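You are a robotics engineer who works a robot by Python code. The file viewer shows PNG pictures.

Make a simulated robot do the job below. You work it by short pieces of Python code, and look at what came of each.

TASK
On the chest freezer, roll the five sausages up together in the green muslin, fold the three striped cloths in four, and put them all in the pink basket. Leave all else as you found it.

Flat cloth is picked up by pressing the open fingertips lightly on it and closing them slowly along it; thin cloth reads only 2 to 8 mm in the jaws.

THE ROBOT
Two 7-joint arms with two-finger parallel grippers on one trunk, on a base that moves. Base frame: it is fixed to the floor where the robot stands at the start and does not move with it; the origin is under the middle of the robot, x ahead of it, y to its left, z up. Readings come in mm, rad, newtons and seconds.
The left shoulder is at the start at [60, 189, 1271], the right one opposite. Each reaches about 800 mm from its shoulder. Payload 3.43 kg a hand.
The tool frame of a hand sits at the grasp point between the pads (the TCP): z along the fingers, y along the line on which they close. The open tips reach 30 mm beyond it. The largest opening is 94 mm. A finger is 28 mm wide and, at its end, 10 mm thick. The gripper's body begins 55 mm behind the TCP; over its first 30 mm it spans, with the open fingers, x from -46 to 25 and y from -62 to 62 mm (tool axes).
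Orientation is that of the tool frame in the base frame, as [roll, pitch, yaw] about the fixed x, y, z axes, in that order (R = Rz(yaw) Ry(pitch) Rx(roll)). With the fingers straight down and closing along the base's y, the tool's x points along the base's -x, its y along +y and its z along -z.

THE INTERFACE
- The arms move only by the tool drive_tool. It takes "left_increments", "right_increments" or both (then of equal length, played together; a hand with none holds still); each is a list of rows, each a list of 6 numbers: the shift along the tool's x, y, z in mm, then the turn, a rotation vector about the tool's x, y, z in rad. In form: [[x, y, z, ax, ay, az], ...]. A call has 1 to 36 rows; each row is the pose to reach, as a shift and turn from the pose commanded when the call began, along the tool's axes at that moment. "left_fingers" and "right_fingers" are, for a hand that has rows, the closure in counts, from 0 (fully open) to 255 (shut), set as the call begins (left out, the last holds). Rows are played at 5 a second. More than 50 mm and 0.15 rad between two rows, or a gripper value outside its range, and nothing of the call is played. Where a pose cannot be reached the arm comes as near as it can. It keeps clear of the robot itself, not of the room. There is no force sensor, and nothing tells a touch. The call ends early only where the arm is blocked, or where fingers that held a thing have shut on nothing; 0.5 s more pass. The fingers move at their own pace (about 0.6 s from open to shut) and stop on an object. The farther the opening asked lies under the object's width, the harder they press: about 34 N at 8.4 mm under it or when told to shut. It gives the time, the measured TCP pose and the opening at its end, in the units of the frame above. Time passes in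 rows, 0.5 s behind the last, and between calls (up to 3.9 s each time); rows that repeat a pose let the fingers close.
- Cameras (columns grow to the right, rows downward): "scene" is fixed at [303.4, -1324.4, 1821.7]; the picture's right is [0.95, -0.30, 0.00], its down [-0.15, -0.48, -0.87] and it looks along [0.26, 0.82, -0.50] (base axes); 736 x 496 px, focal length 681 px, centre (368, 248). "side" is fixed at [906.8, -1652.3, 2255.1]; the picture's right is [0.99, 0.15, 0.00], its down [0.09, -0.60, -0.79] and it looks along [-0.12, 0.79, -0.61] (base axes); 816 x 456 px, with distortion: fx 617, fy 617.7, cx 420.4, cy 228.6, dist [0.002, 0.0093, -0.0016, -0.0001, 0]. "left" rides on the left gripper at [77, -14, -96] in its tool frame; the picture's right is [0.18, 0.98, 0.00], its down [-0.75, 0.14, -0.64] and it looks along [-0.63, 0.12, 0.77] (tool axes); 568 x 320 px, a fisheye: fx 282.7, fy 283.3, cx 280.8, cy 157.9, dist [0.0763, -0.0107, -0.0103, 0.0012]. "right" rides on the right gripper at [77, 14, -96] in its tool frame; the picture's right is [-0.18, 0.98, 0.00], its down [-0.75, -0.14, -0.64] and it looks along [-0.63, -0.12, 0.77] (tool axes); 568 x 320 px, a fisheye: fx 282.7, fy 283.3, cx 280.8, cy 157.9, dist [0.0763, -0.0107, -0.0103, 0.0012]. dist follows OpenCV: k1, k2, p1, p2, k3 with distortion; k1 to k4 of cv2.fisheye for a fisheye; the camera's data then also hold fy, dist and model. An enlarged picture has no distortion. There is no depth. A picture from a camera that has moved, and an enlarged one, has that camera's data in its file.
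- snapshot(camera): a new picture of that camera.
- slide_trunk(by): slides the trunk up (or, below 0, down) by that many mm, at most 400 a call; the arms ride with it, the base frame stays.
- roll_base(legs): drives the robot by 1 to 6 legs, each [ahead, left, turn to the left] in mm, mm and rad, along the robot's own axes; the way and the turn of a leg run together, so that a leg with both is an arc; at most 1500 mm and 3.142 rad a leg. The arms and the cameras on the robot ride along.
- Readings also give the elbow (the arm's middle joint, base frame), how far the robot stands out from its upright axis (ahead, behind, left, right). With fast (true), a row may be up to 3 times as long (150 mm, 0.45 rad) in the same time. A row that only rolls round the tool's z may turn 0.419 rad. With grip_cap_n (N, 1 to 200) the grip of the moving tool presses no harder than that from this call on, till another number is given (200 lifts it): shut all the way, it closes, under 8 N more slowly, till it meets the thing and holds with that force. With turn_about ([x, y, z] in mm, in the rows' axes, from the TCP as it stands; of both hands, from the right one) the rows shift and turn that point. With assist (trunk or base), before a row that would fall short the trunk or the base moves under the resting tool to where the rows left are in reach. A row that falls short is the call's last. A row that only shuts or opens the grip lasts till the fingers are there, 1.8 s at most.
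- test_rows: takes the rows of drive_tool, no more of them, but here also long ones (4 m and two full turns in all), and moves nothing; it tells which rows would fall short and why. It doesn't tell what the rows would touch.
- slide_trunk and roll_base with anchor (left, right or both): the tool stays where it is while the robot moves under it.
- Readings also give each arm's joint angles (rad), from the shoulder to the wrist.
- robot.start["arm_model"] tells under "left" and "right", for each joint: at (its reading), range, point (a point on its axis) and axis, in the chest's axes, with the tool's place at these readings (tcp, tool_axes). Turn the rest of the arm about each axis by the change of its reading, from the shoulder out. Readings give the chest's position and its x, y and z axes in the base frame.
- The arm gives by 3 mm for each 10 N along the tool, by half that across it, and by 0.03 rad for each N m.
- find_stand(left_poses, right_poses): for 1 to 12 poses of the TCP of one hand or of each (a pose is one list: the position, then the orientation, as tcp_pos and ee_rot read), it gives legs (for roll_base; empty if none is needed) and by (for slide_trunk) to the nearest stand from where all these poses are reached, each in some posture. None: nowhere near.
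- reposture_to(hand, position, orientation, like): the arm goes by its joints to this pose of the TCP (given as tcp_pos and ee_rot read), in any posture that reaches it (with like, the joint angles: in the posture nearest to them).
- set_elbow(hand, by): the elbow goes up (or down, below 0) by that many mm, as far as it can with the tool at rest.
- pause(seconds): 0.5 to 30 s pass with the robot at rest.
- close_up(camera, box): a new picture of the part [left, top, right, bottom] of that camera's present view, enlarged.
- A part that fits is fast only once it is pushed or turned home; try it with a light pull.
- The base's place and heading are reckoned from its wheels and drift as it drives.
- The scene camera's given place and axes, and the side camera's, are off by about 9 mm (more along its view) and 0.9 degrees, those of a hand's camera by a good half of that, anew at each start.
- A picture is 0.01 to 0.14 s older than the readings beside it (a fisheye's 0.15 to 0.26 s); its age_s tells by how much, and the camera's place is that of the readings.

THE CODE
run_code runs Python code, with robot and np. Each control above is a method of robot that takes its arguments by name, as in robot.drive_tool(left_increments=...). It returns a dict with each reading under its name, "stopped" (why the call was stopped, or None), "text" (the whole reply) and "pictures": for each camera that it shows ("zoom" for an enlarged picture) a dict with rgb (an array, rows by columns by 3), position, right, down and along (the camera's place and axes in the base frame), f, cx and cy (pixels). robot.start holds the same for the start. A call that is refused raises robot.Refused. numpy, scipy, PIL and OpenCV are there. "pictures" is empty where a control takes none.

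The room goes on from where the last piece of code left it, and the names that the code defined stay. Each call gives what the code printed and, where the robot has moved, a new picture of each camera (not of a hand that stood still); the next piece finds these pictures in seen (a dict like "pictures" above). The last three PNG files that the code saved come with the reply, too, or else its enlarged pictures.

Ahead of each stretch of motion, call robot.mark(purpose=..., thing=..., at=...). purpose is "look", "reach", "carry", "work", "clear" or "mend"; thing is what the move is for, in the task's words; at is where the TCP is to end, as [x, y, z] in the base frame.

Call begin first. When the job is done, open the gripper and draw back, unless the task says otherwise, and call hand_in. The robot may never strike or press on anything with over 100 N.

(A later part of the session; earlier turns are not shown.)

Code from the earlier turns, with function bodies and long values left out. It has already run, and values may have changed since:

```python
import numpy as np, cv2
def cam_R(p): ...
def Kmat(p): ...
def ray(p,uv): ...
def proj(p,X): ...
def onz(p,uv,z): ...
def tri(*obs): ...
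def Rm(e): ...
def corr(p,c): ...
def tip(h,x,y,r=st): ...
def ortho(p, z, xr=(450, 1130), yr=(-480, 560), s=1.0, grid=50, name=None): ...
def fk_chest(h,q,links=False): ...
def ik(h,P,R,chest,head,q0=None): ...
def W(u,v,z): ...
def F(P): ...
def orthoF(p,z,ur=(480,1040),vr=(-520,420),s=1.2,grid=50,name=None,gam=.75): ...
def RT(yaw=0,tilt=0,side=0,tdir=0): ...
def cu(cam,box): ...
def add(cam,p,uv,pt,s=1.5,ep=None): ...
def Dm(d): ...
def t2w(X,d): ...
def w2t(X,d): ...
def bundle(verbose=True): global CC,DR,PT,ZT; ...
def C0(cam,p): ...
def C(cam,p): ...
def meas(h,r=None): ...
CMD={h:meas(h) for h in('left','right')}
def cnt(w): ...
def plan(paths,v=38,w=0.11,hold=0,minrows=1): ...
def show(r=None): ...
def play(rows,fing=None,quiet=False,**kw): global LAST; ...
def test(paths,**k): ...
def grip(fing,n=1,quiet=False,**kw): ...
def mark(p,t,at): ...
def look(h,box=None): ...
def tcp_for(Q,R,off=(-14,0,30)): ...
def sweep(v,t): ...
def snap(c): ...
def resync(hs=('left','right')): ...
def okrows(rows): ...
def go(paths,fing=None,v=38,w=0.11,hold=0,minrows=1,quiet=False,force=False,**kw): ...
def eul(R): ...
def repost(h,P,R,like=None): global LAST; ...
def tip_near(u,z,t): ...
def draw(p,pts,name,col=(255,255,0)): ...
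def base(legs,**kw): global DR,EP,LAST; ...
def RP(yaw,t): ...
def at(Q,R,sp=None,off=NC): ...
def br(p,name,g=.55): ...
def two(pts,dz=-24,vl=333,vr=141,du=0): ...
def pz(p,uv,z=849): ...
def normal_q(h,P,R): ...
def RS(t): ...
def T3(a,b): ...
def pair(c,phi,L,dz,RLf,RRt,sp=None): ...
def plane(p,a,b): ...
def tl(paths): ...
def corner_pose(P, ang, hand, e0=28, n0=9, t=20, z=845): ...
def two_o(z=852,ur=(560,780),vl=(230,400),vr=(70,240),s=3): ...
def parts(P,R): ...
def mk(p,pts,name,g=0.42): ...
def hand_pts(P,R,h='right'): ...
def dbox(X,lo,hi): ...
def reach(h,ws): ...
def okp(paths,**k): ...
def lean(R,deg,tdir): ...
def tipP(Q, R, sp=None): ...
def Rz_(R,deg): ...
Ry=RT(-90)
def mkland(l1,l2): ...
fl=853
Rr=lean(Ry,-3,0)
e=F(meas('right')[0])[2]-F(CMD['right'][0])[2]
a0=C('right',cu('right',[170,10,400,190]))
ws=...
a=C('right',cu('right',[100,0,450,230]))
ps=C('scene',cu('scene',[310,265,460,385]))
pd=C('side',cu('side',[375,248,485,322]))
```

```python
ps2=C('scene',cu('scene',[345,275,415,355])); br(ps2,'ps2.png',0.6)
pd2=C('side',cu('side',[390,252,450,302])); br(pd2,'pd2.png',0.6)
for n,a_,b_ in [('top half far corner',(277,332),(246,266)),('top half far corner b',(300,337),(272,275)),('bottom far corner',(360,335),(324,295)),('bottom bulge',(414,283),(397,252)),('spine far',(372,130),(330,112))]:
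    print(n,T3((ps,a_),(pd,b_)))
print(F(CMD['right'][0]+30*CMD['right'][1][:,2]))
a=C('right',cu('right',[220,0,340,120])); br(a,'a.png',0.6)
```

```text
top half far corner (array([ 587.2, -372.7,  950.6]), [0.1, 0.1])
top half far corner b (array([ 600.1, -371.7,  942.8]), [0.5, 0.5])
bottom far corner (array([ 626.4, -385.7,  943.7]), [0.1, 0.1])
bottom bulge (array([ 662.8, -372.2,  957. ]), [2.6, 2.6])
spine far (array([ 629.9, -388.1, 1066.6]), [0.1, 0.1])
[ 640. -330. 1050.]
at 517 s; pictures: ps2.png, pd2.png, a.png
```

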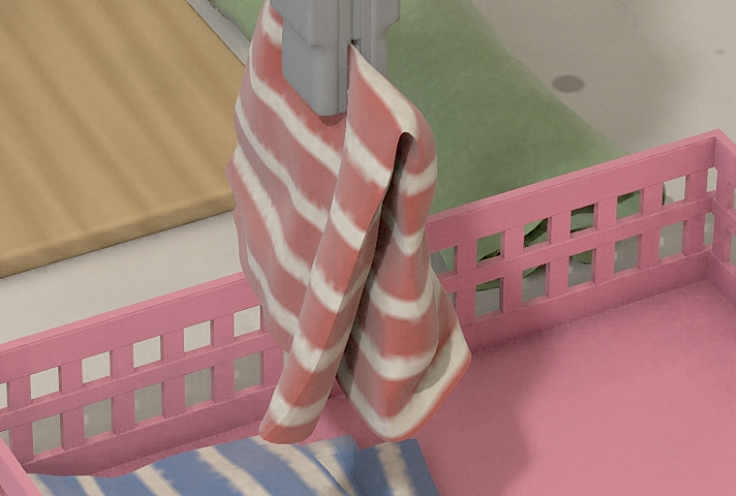

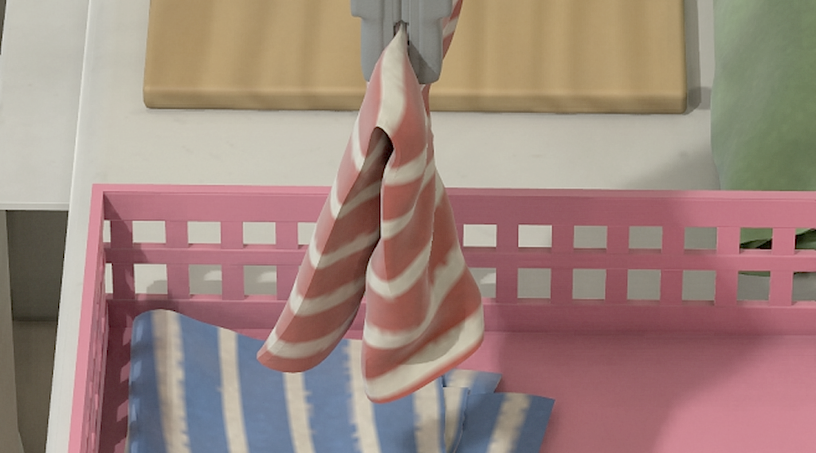

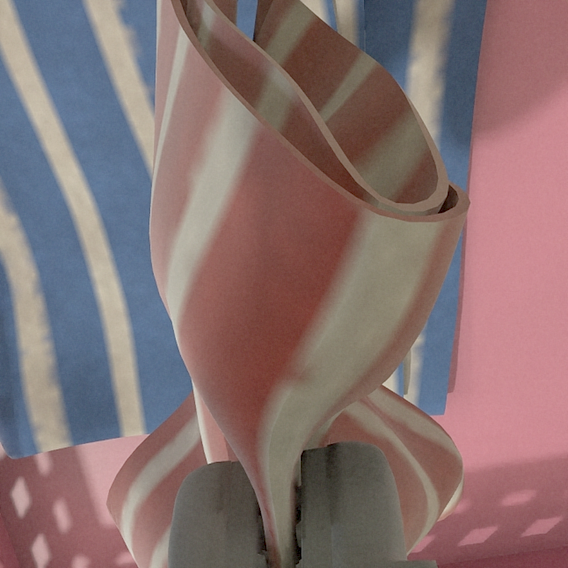

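```python
vR=-326
land=[tipP((612,vR,1005),Ry,26),tipP((608,vR,978),Ry,18),tipP((628,vR,964),Ry,16),tipP((662,vR,957),Ry,18),tipP((700,vR,944),lean(Ry,-1,0),18),tipP((735,vR,921),lean(Ry,-2,0),18),tipP((768,vR,891),lean(Ry,-1,0),18),tipP((793,vR,870),lean(Ry,1,0),14)]
print(okp({'right':land}))
mark('carry','red striped cloth (folded)',land[-1][0])
go({'right':land})
a=C('right',cu('right',[0,0,400,230])); br(a,'a.png',0.6)
ps=C('scene',cu('scene',[345,300,490,400])); br(ps,'ps.png',0.6)
pd=C('side',cu('side',[405,275,495,332])); br(pd,'pd.png',0.6)
```

```text
True
left F [ 594.7  463.3 1020.2] cmd-err [-0.3 -1.7  0.2] rot [-0.007, -0.0, 0.0] w 30.4 q [0.63, 0.11, 1.21, 1.36, 0.34, 0.34, -0.94]
right F [ 792.2 -325.8  898.8] cmd-err [-0.2  0.2 -1.2] rot [0.002, 0.002, -0.002] w 3.8 q [0.41, 1.65, -0.19, 0.85, 0.01, 0.83, 1.15]
t 521.4 stopped None chest z 1285.9
at 521 s; pictures: scene, right, side, a.png, ps.png, pd.png
```

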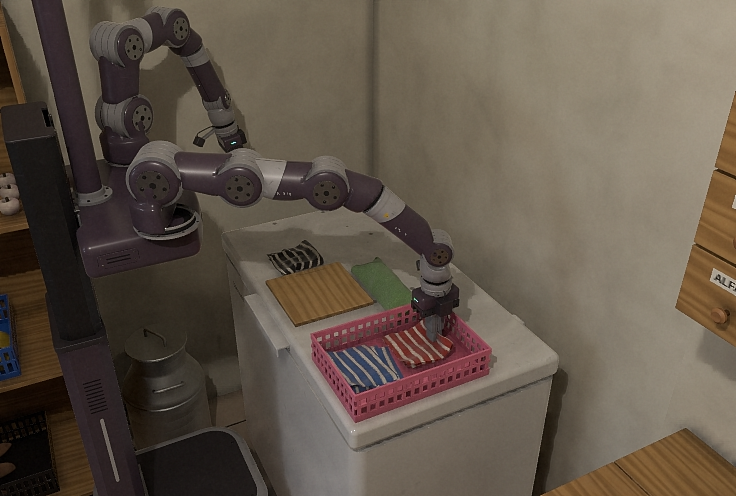

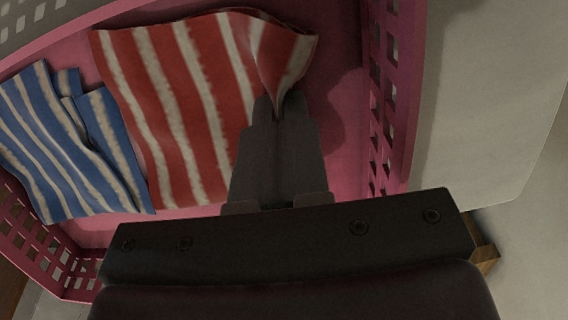

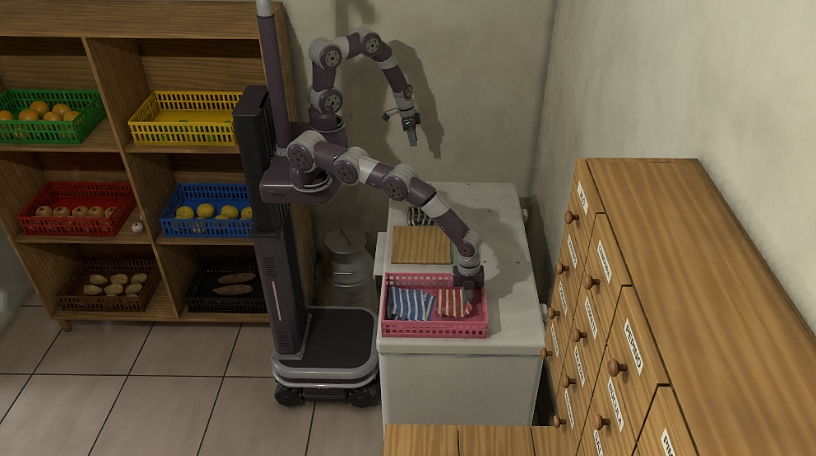

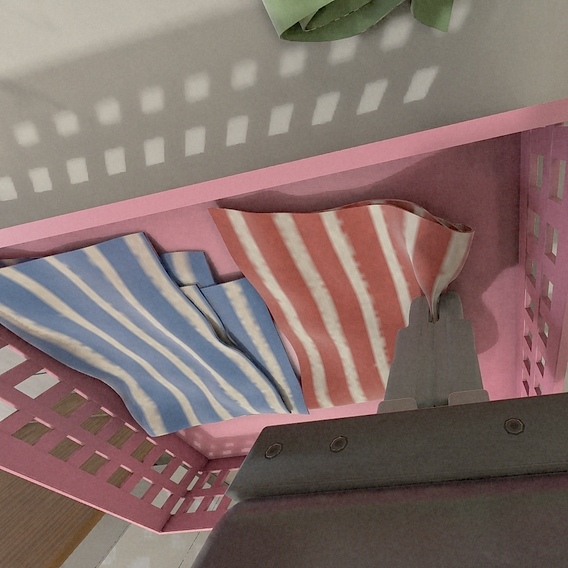

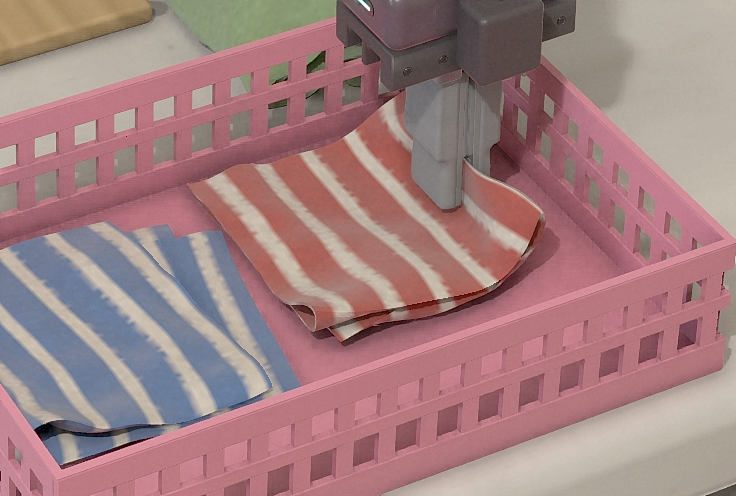

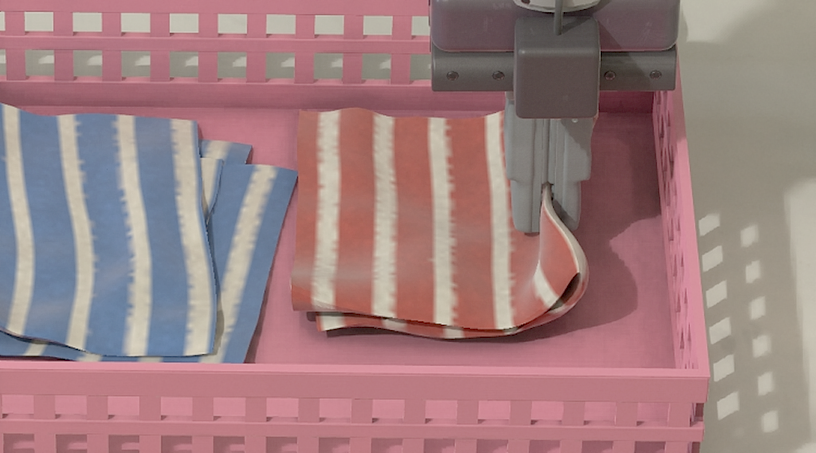

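```python
a=C('right',cu('right',[60,0,260,120])); br(a,'a.png',0.5)
ps2=C('scene',cu('scene',[372,318,432,372])); br(ps2,'ps2.png',0.55)
for n,a_,b_ in [('top H corner',(187,185),(299,111)),('top E1 corner',(314,330),(296,309)),('bottom E1 corner',(340,342),(319,331))]:
    print(n,T3((ps,a_),(pd,b_)))
```

```text
top H corner (array([ 689.6, -258.7,  855.5]), [0.0, 0.0])
top E1 corner (array([ 687.6, -379.6,  861.8]), [0.1, 0.1])
bottom E1 corner (array([ 696.7, -386.5,  856.8]), [0.0, 0.0])
at 521 s; pictures: a.png, ps2.png
```

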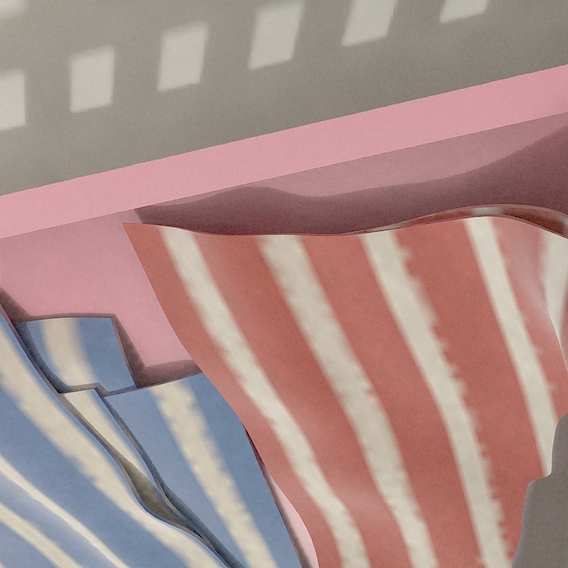

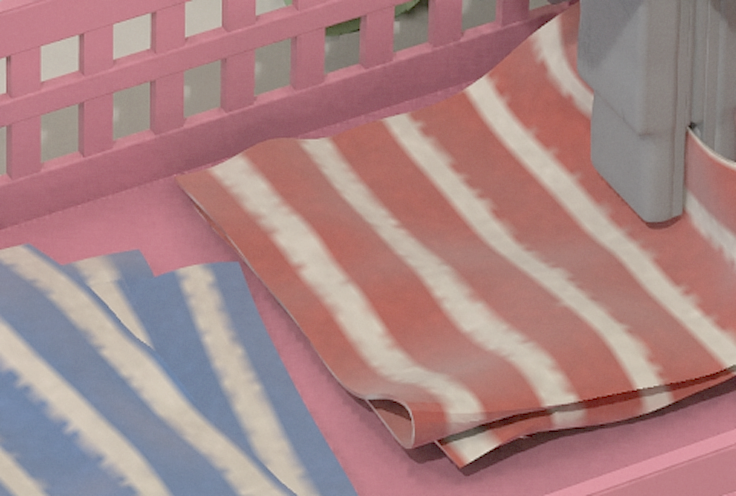

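```python
ws=[tipP((796,vR,fl+22),lean(Ry,1,0),4),tipP((795,vR,fl+52),lean(Ry,2,0),12),tipP((770,vR+15,fl+105),lean(Ry,2,0),26)]
print(okp({'right':ws}))
mark('clear','red striped cloth (folded)',ws[-1][0])
go({'right':ws},fing={'right':22})
a=C('right',cu('right',[0,0,400,230])); br(a,'a.png',0.6)
ps=C('scene',cu('scene',[345,300,490,400])); br(ps,'ps.png',0.6)
pd=C('side',cu('side',[378,272,495,337])); br(pd,'pd.png',0.6)
```

```text
True
left F [ 594.7  463.6 1020.1] cmd-err [-0.3 -1.4  0.1] rot [-0.007, -0.0, 0.0] w 30.4 q [0.63, 0.11, 1.2, 1.36, 0.34, 0.34, -0.93]
right F [ 768.6 -311.3  987.8] cmd-err [-0.4 -0.3 -0.2] rot [0.0, 0.0, -0.002] w 21.8 q [0.41, 1.25, -0.13, 1.3, 0.02, 0.69, 1.14]
t 523.4 stopped None chest z 1285.9
at 523 s; pictures: scene, right, side, a.png, ps.png, pd.png
```

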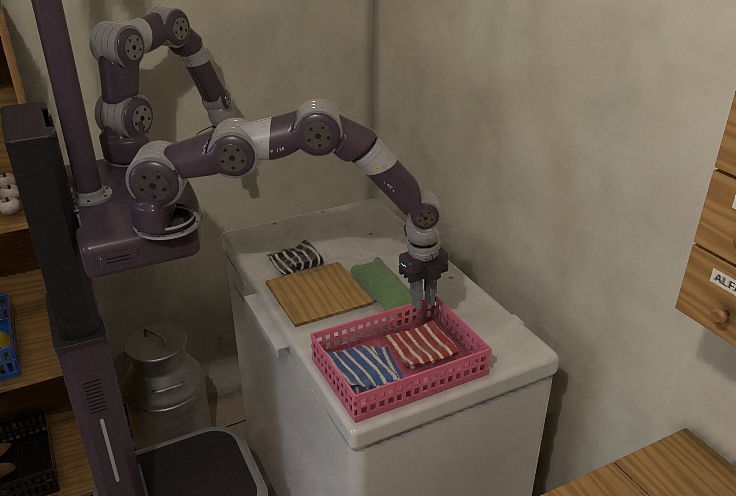

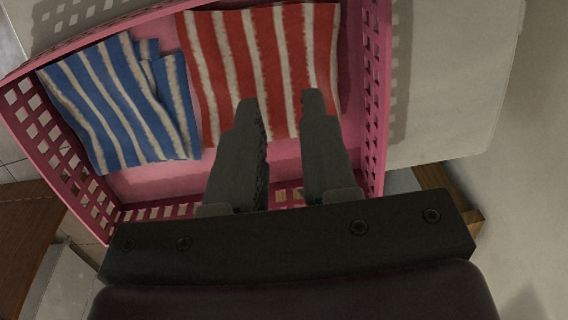

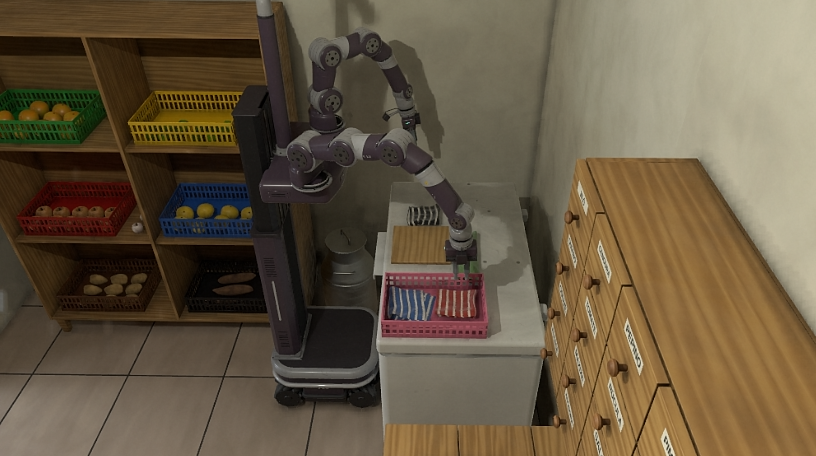

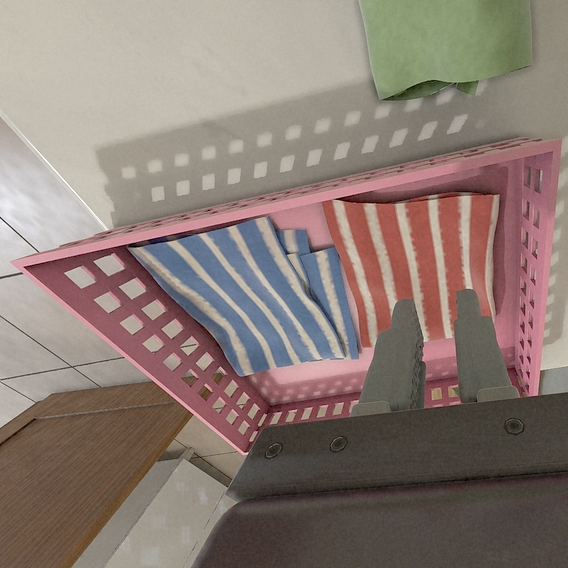

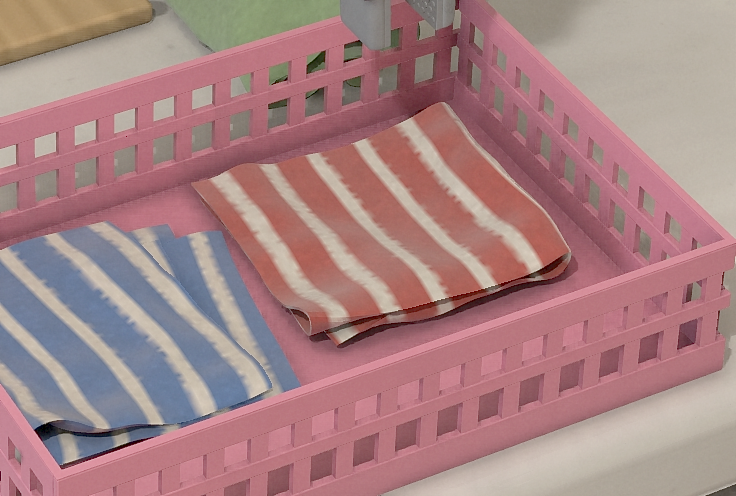

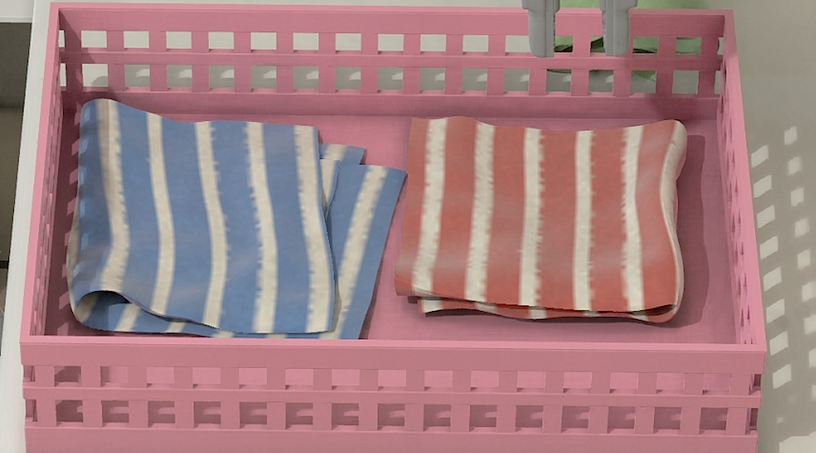

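```python
ps=C('scene',cu('scene',[258,232,338,286])); br(ps,'ps.png',0.45)
pd=C('side',cu('side',[395,196,453,232])); br(pd,'pd.png',0.45)
pl=C('left',cu('left',[0,0,130,110])); br(pl,'pl.png',0.45)
```

```text
at 523 s; pictures: ps.png, pd.png, pl.png
```

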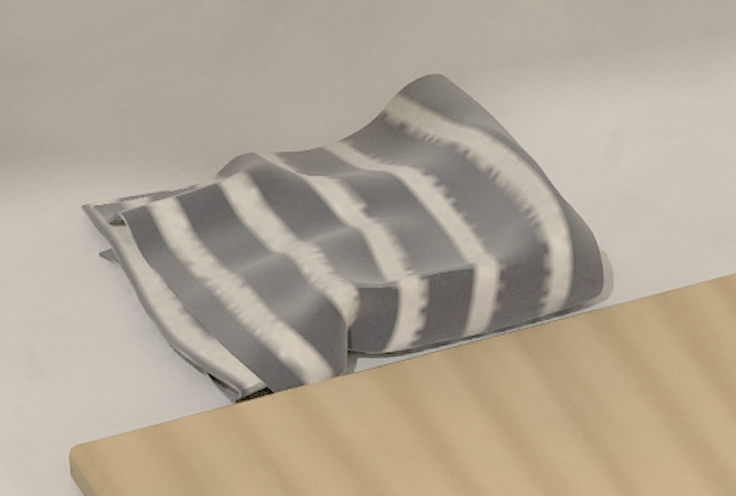

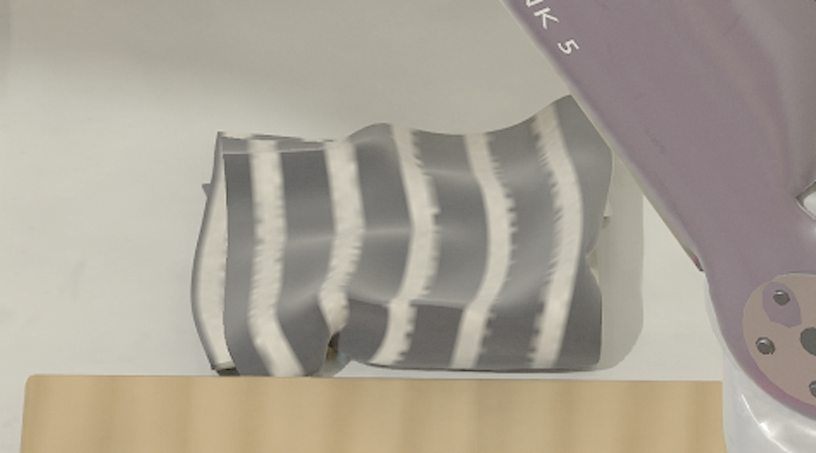

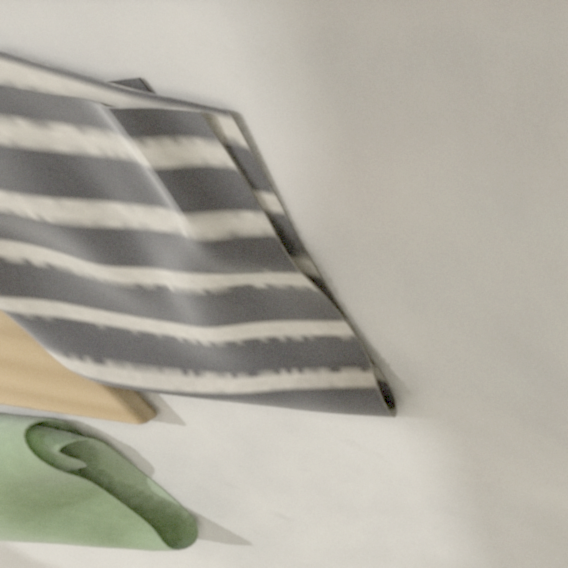

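```python
Rb=lean(RT(0),4,90)
ws=[tipP((705,-110,968),RT(-48),40),tipP((652,80,935),RT(-6),36),tipP((645,112,896),Rb,22)]
print(okp({'right':ws}), reach('right',ws+[tipP((645,112,849),Rb),tipP((645,140,1000),RT(0))]))
mark('reach','black striped cloth (folded)',(645,110,880))
go({'right':ws},fing={'right':34})
pr=snap('right')
orthoF(pr,859,ur=(560,740),vr=(50,240),s=4,grid=10,name='o1.png',gam=0.5)
a=C('right',cu('right',[170,0,440,190])); br(a,'a.png',0.45)
```

```text
True True
left F [ 594.7  464.7 1019.7] cmd-err [-0.3 -0.3 -0.3] rot [-0.008, -0.0, -0.0] w 30.4 q [0.63, 0.11, 1.21, 1.36, 0.34, 0.34, -0.93]
right F [645.2 110.6 925.7] cmd-err [ 0.2  0.7 -0.2] rot [-0.005, -0.002, 0.001] w 33.6 q [-0.52, 1.08, 0.14, 1.64, 0.23, 0.25, 0.29]
t 527.3 stopped None chest z 1285.8
at 527 s; pictures: scene, right, side, o1.png, a.png
```

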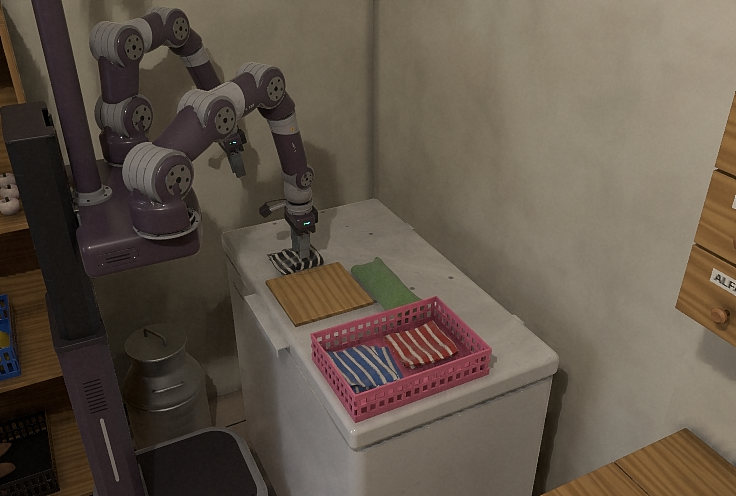

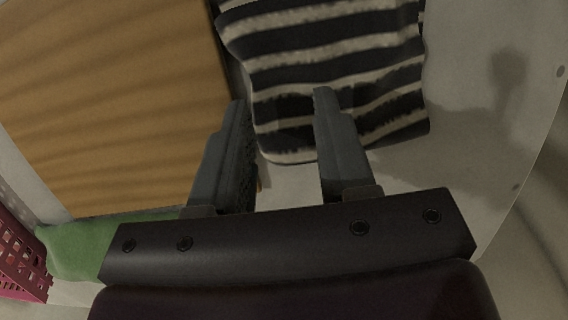

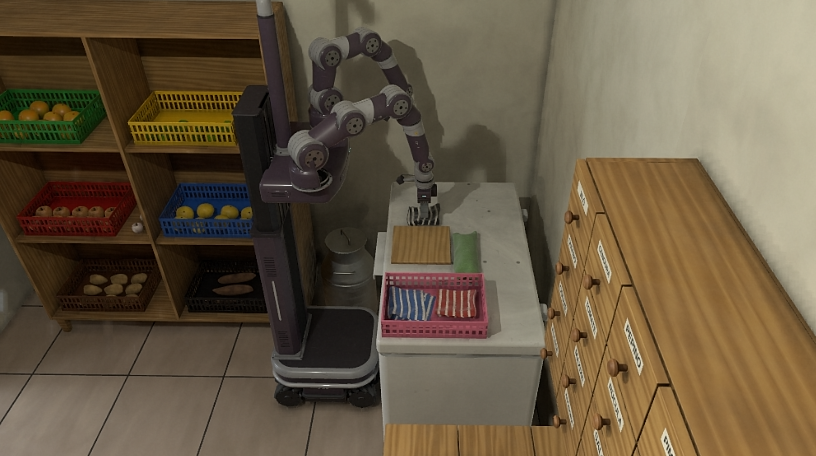

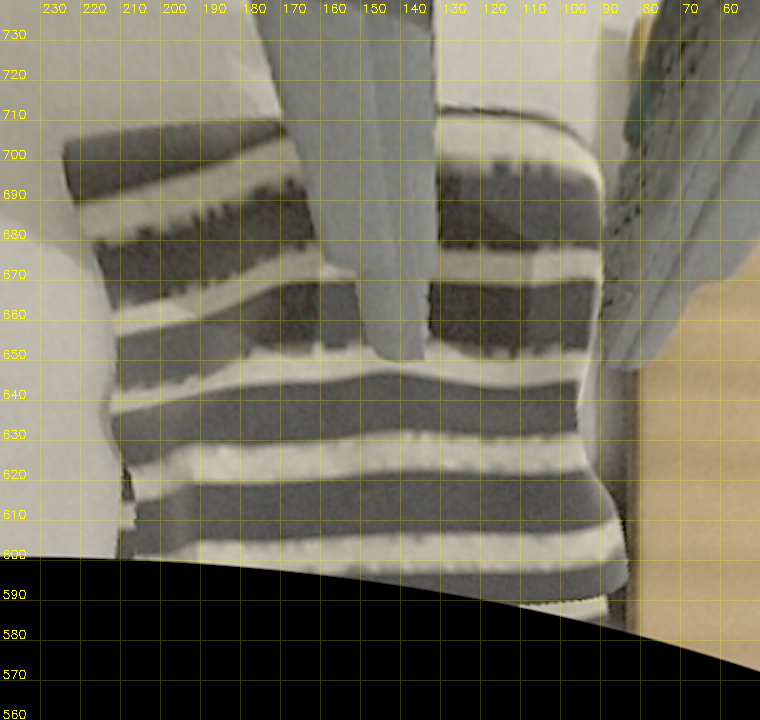

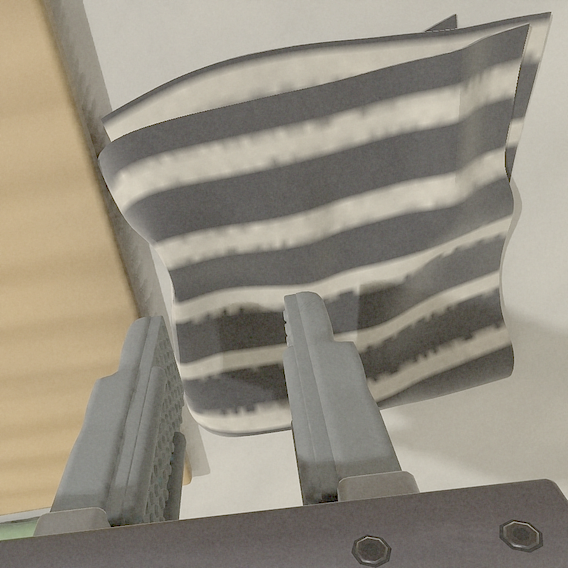

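```python
go({'right':[tipP((643,111.3,872),Rb,14),tipP((643,111.3,855.5),Rb,8)]})
e=F(meas('right')[0])[2]-F(CMD['right'][0])[2]; print('press',e)
if e<2:
    go({'right':[tipP((643,111.3,849.3),Rb,6)]})
    e=F(meas('right')[0])[2]-F(CMD['right'][0])[2]; print('press',e)
a=C('right',cu('right',[170,10,400,190])); br(a,'a.png',0.45)
```

```text
left F [ 594.7  464.7 1019.7] cmd-err [-0.3 -0.3 -0.3] rot [-0.008, -0.0, -0.0] w 30.4 q [0.63, 0.11, 1.2, 1.36, 0.34, 0.34, -0.93]
right F [642.9 109.2 885.9] cmd-err [-0.1  0.   0.5] rot [-0.003, -0.002, 0.001] w 33.6 q [-0.52, 1.18, 0.17, 1.56, 0.28, 0.21, 0.24]
t 529.2 stopped None chest z 1285.8
press 0.47307849220510434
left F [ 594.2  464.6 1019.9] cmd-err [-0.8 -0.4 -0.1] rot [-0.008, -0.0, -0.0] w 30.4 q [0.63, 0.11, 1.2, 1.36, 0.34, 0.34, -0.93]
right F [642.7 109.5 882. ] cmd-err [-0.3  0.2  2.8] rot [-0.005, -0.004, -0.001] w 33.9 q [-0.52, 1.2, 0.17, 1.54, 0.28, 0.2, 0.25]
t 530.0 stopped None chest z 1286.1
press 2.7730784922051726
at 530 s; pictures: scene, right, side, a.png
```

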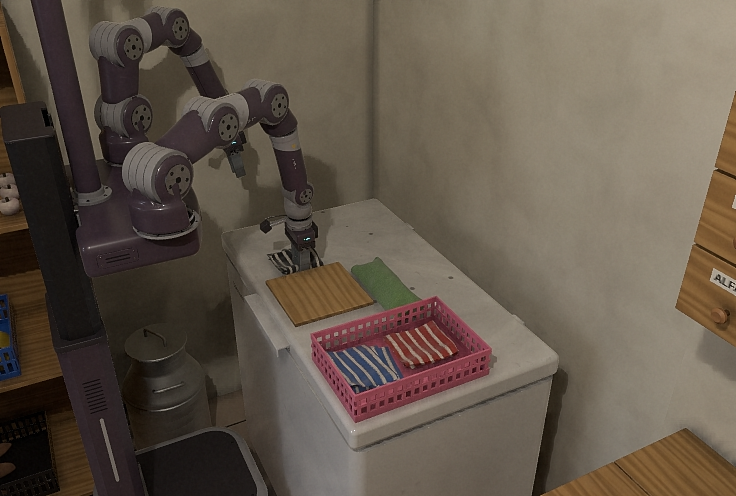

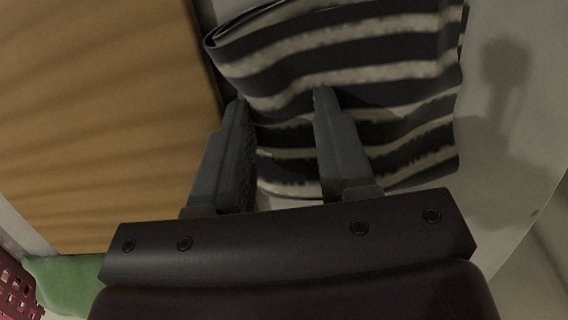

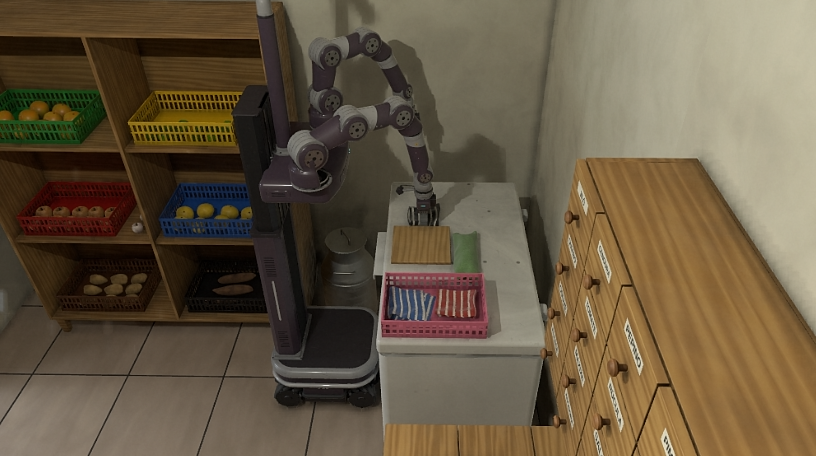

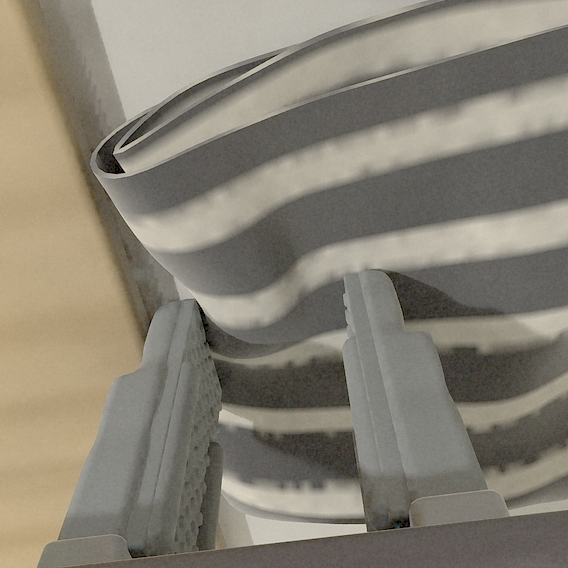

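```python
go({'right':[tipP((643,111.5,849),Rb,3)]},fing={'right':0},grip_cap_n=22,hold=4)
a0=C('right',cu('right',[170,10,400,190])); br(a0,'a0.png',0.45)
mark('carry','black striped cloth (folded)',(643,120,922))
go({'right':[tipP((643,112,853),Rb,3)]},fing={'right':0},grip_cap_n=32,hold=1)
go({'right':[tipP((643,121,893),Rb,14)]})
a=C('right',cu('right',[150,0,480,200])); br(a,'a.png',0.45)
ps=C('scene',cu('scene',[255,222,345,286])); br(ps,'ps.png',0.45)
```

```text
left F [ 594.4  464.7 1019.8] cmd-err [-0.6 -0.3 -0.2] rot [-0.008, -0.0, -0.0] w 30.4 q [0.62, 0.12, 1.2, 1.36, 0.33, 0.34, -0.93]
right F [643.5 109.8 882.5] cmd-err [0.5 0.4 3.6] rot [-0.001, -0.004, -0.004] w 6.4 q [-0.52, 1.2, 0.17, 1.54, 0.29, 0.21, 0.24]
t 532.6 stopped None chest z 1285.9
left F [ 594.7  464.7 1019.8] cmd-err [-0.3 -0.3 -0.2] rot [-0.008, -0.0, -0.0] w 30.4 q [0.63, 0.11, 1.2, 1.36, 0.33, 0.34, -0.93]
right F [643.2 110.  883.6] cmd-err [0.2 0.1 0.7] rot [-0.005, 0.0, -0.004] w 4.8 q [-0.52, 1.19, 0.16, 1.55, 0.28, 0.21, 0.25]
t 533.8 stopped None chest z 1285.8
left F [ 594.7  464.7 1019.7] cmd-err [-0.3 -0.3 -0.3] rot [-0.008, -0.0, -0.0] w 30.4 q [0.63, 0.11, 1.2, 1.36, 0.33, 0.34, -0.93]
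right F [642.6 119.  922.9] cmd-err [-0.4  0.1 -0. ] rot [-0.005, 0.0, -0.004] w 4.5 q [-0.54, 1.09, 0.15, 1.62, 0.22, 0.25, 0.32]
t 535.2 stopped None chest z 1285.8
at 535 s; pictures: scene, right, side, a0.png, a.png, ps.png
```

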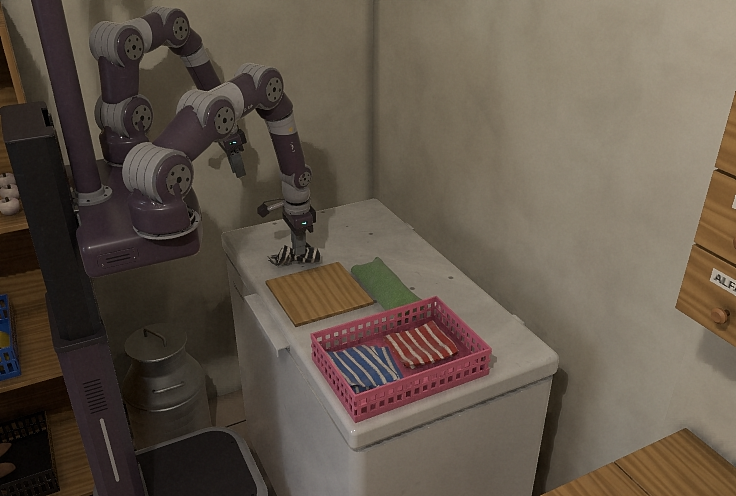

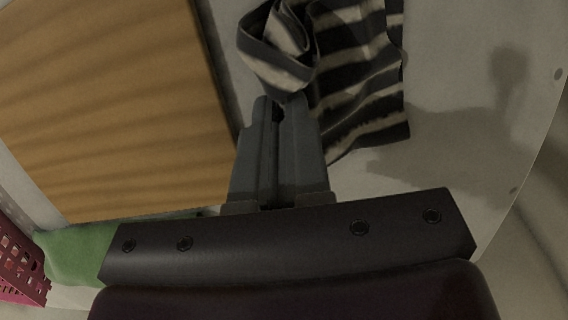

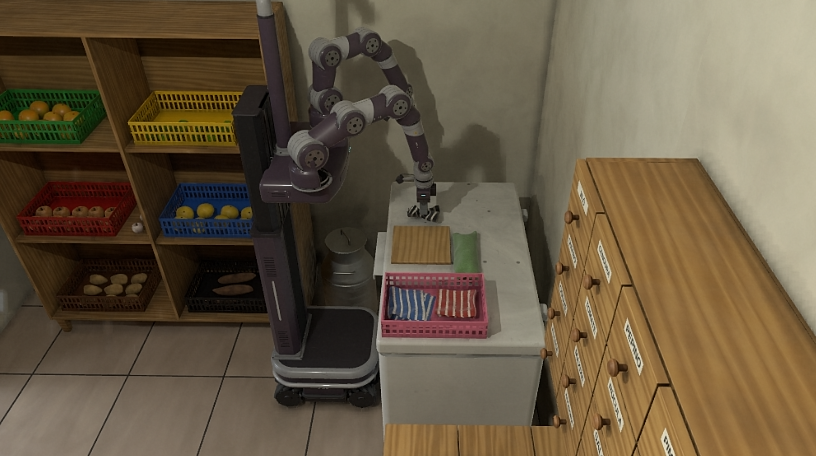

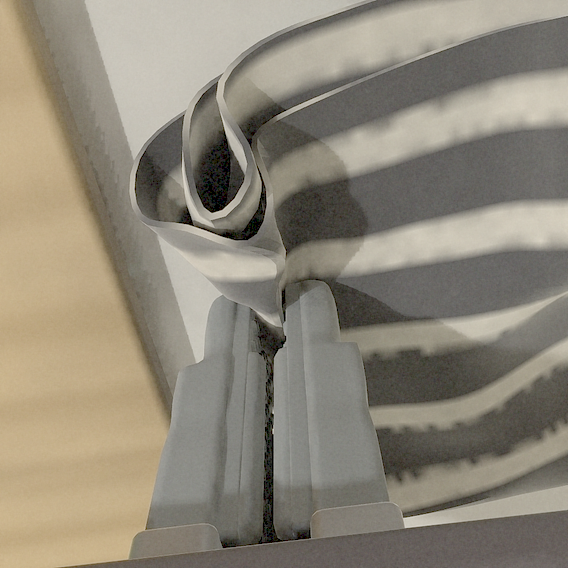

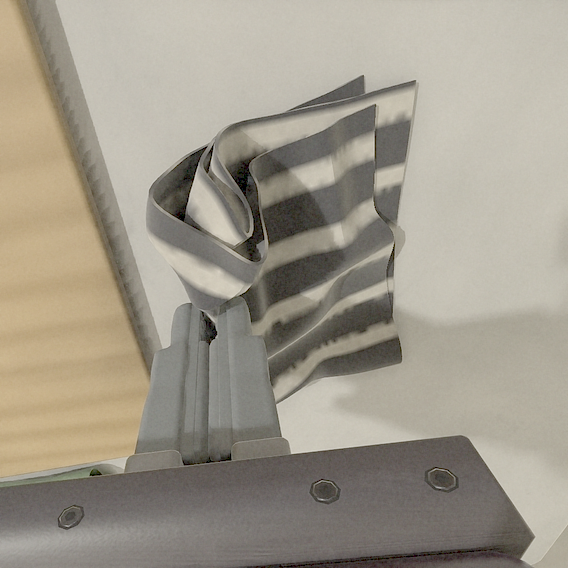

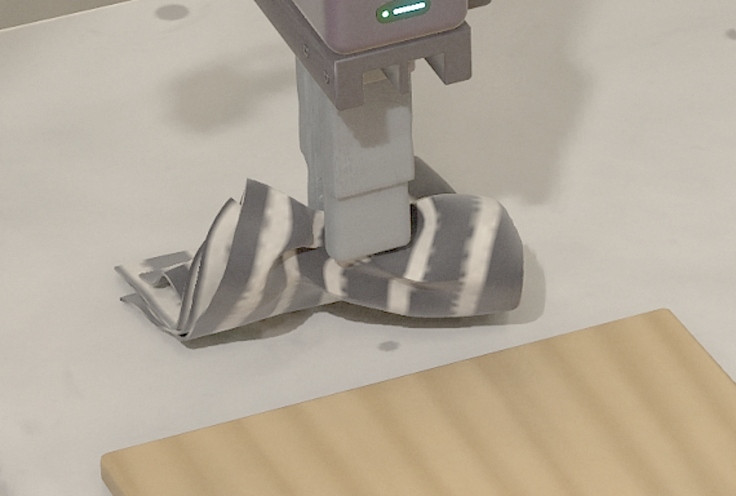

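```python
ws=[tipP((643,140,950),lean(RT(0),2,90),20),tipP((645,135,1010),RT(0),24),tipP((660,60,1045),RT(-18),28)]
print(okp({'right':ws}))
mark('carry','black striped cloth (folded)',(790,-328,1080))
go({'right':ws})
a=C('right',cu('right',[150,0,420,190])); br(a,'a.png',0.45)
ps=C('scene',cu('scene',[265,190,365,280])); br(ps,'ps.png',0.45)
pd=C('side',cu('side',[385,170,465,235])); br(pd,'pd.png',0.45)
```

```text
True
left F [ 594.8  464.8 1019.7] cmd-err [-0.2 -0.2 -0.3] rot [-0.008, -0.0, -0.0] w 30.4 q [0.63, 0.12, 1.2, 1.36, 0.34, 0.34, -0.93]
right F [ 660.4   59.4 1075.1] cmd-err [ 0.4 -0.6  0.1] rot [0.001, 0.005, 0.003] w 4.5 q [-0.42, 0.7, 0.08, 1.83, 0.01, 0.54, 0.72]
t 537.6 stopped None chest z 1285.8
at 538 s; pictures: scene, right, side, a.png, ps.png, pd.png
```

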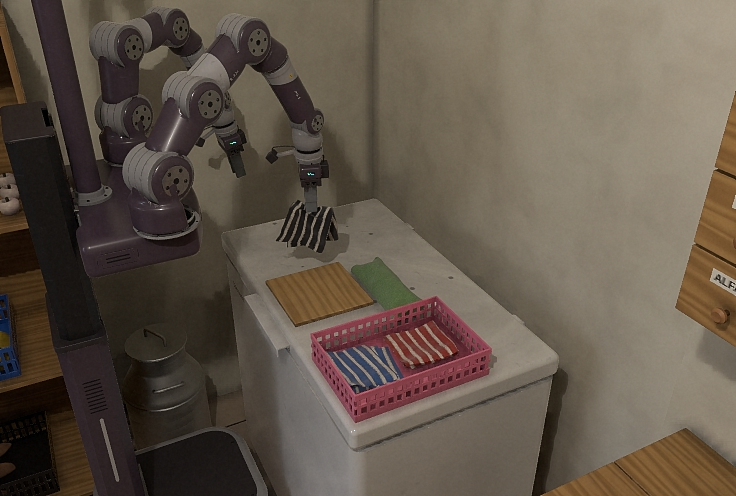

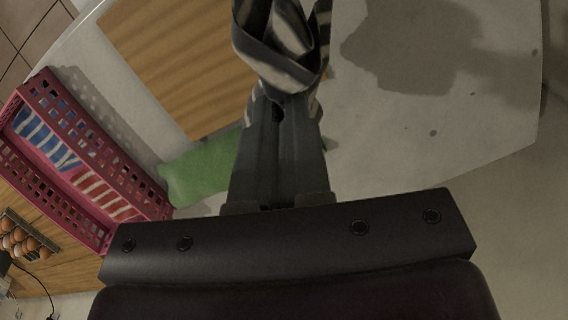

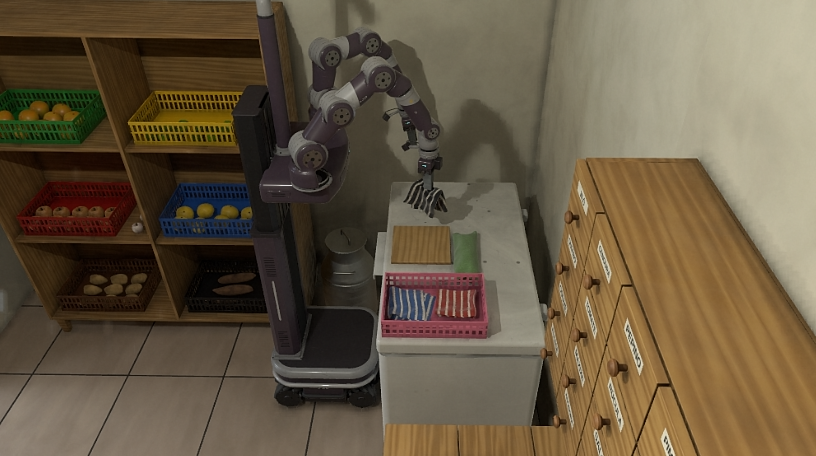

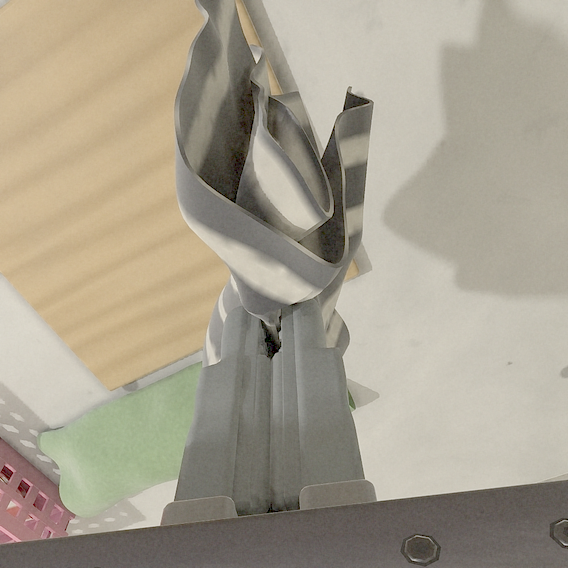

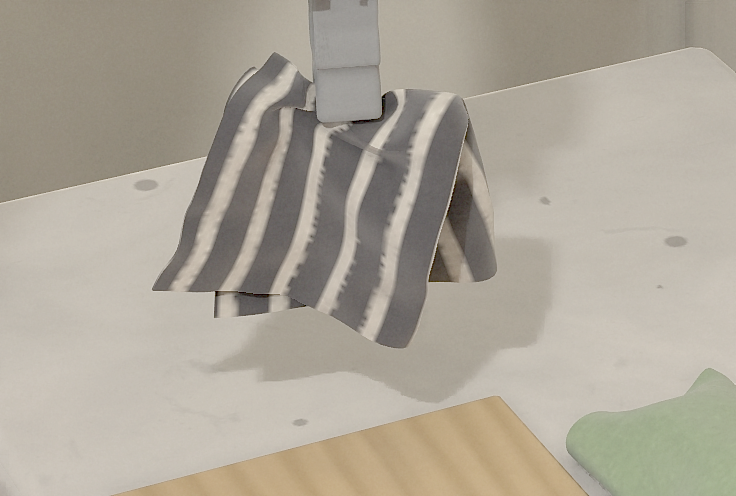

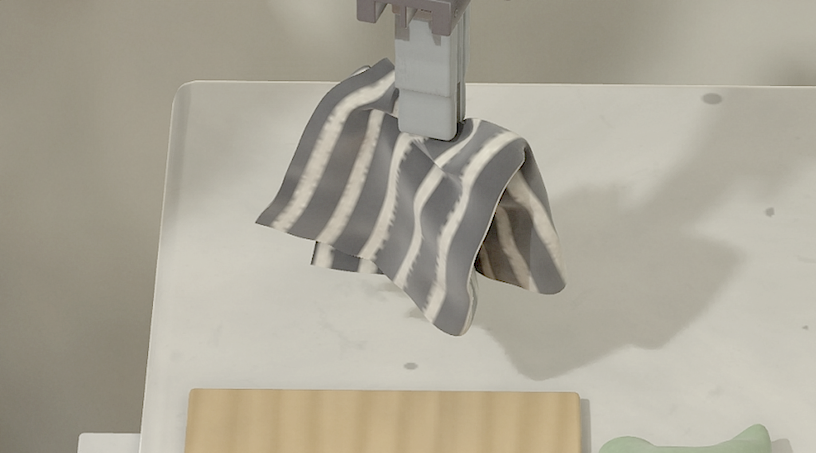

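```python
P_,R_=CMD['right']; tip=P_+30*R_[:,2]
def rel(X):
    d=R_.T@(W(*X)-tip); return np.round([d[0],d[1],-d[2]],0)   # +x camera side, +y, up
for n,a_,b_ in [('outer near corner (-v half)',(152,290),(255,222)),('inner near corner',(215,317),(311,263)),('far corner -v half',(400,348),(455,335)),('far corner +v half',(493,277),(560,291)),('spine far',(463,100),(525,142)),('spine near',(275,53),(387,59))]:
    X,r=T3((ps,a_),(pd,b_)); print(n,X,r,rel(X))
pl=C('left',cu('left',[0,0,130,150])); br(pl,'pl.png',0.45)
a=C('right',cu('right',[200,0,380,110])); br(a,'a.png',0.42)
```

```text
outer near corner (-v half) [569.3  86.  960.5] [2.0, 2.0] [ 94.  -3. -85.]
inner near corner [598.1  82.7 938.7] [0.5, 0.5] [  66.    2. -106.]
far corner -v half [673.7  43.2 922.1] [0.2, 0.2] [ -18.  -12. -123.]
far corner +v half [728.2  58.2 939.2] [0.9, 0.9] [ -65.   19. -106.]
spine far [ 707.5   39.2 1045.8] [0.3, 0.3] [-52.  -5.   1.]
spine near [ 637.7   89.1 1062.6] [0.0, 0.0] [30. 21. 18.]
at 538 s; pictures: pl.png, a.png
```

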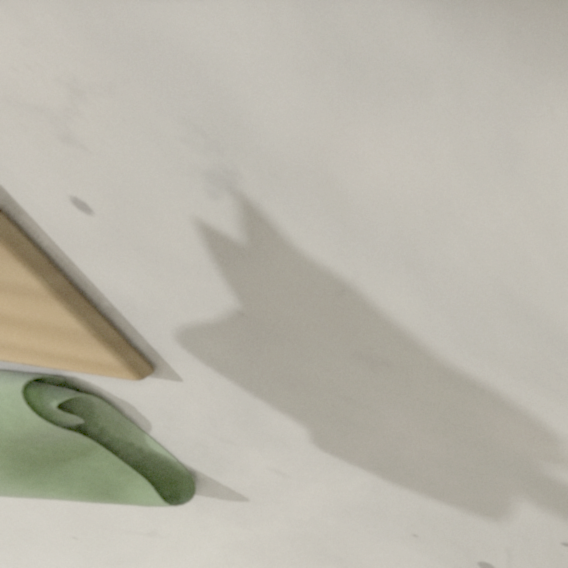

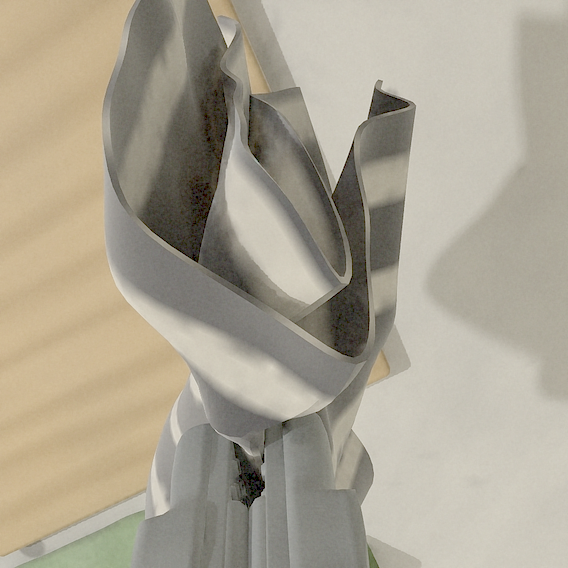

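```python
vK=-35
ws=[tipP((600,0,1030),RT(-55),30),tipP((548,vK,1000),Ry,26),tipP((548,vK,984),Ry,16),tipP((567,vK,968),Ry,16),tipP((602,vK,959),Ry,18),tipP((637,vK,942),lean(Ry,-3,0),18),tipP((668,vK,912),lean(Ry,-8,0),18),tipP((694,vK,877),lean(Ry,-12,0),16)]
print(okp({'right':ws}))
mark('mend','black striped cloth (folded)',ws[-1][0])
go({'right':ws})
a=C('right',cu('right',[0,0,400,230])); br(a,'a.png',0.45)
ps=C('scene',cu('scene',[265,250,385,330])); br(ps,'ps.png',0.45)
pd=C('side',cu('side',[385,215,465,270])); br(pd,'pd.png',0.45)
```

```text
True
left F [ 594.5  464.6 1019.8] cmd-err [-0.5 -0.4 -0.2] rot [-0.008, -0.0, -0.0] w 30.4 q [0.63, 0.11, 1.21, 1.36, 0.34, 0.34, -0.94]
right F [699.9 -35.5 906.8] cmd-err [-0.3 -0.5  0.5] rot [0.002, 0.001, 0.0] w 3.8 q [-0.15, 1.24, 0.12, 1.35, 0.06, 0.65, 1.67]
t 543.5 stopped None chest z 1286.1
at 543 s; pictures: scene, right, side, a.png, ps.png, pd.png
```

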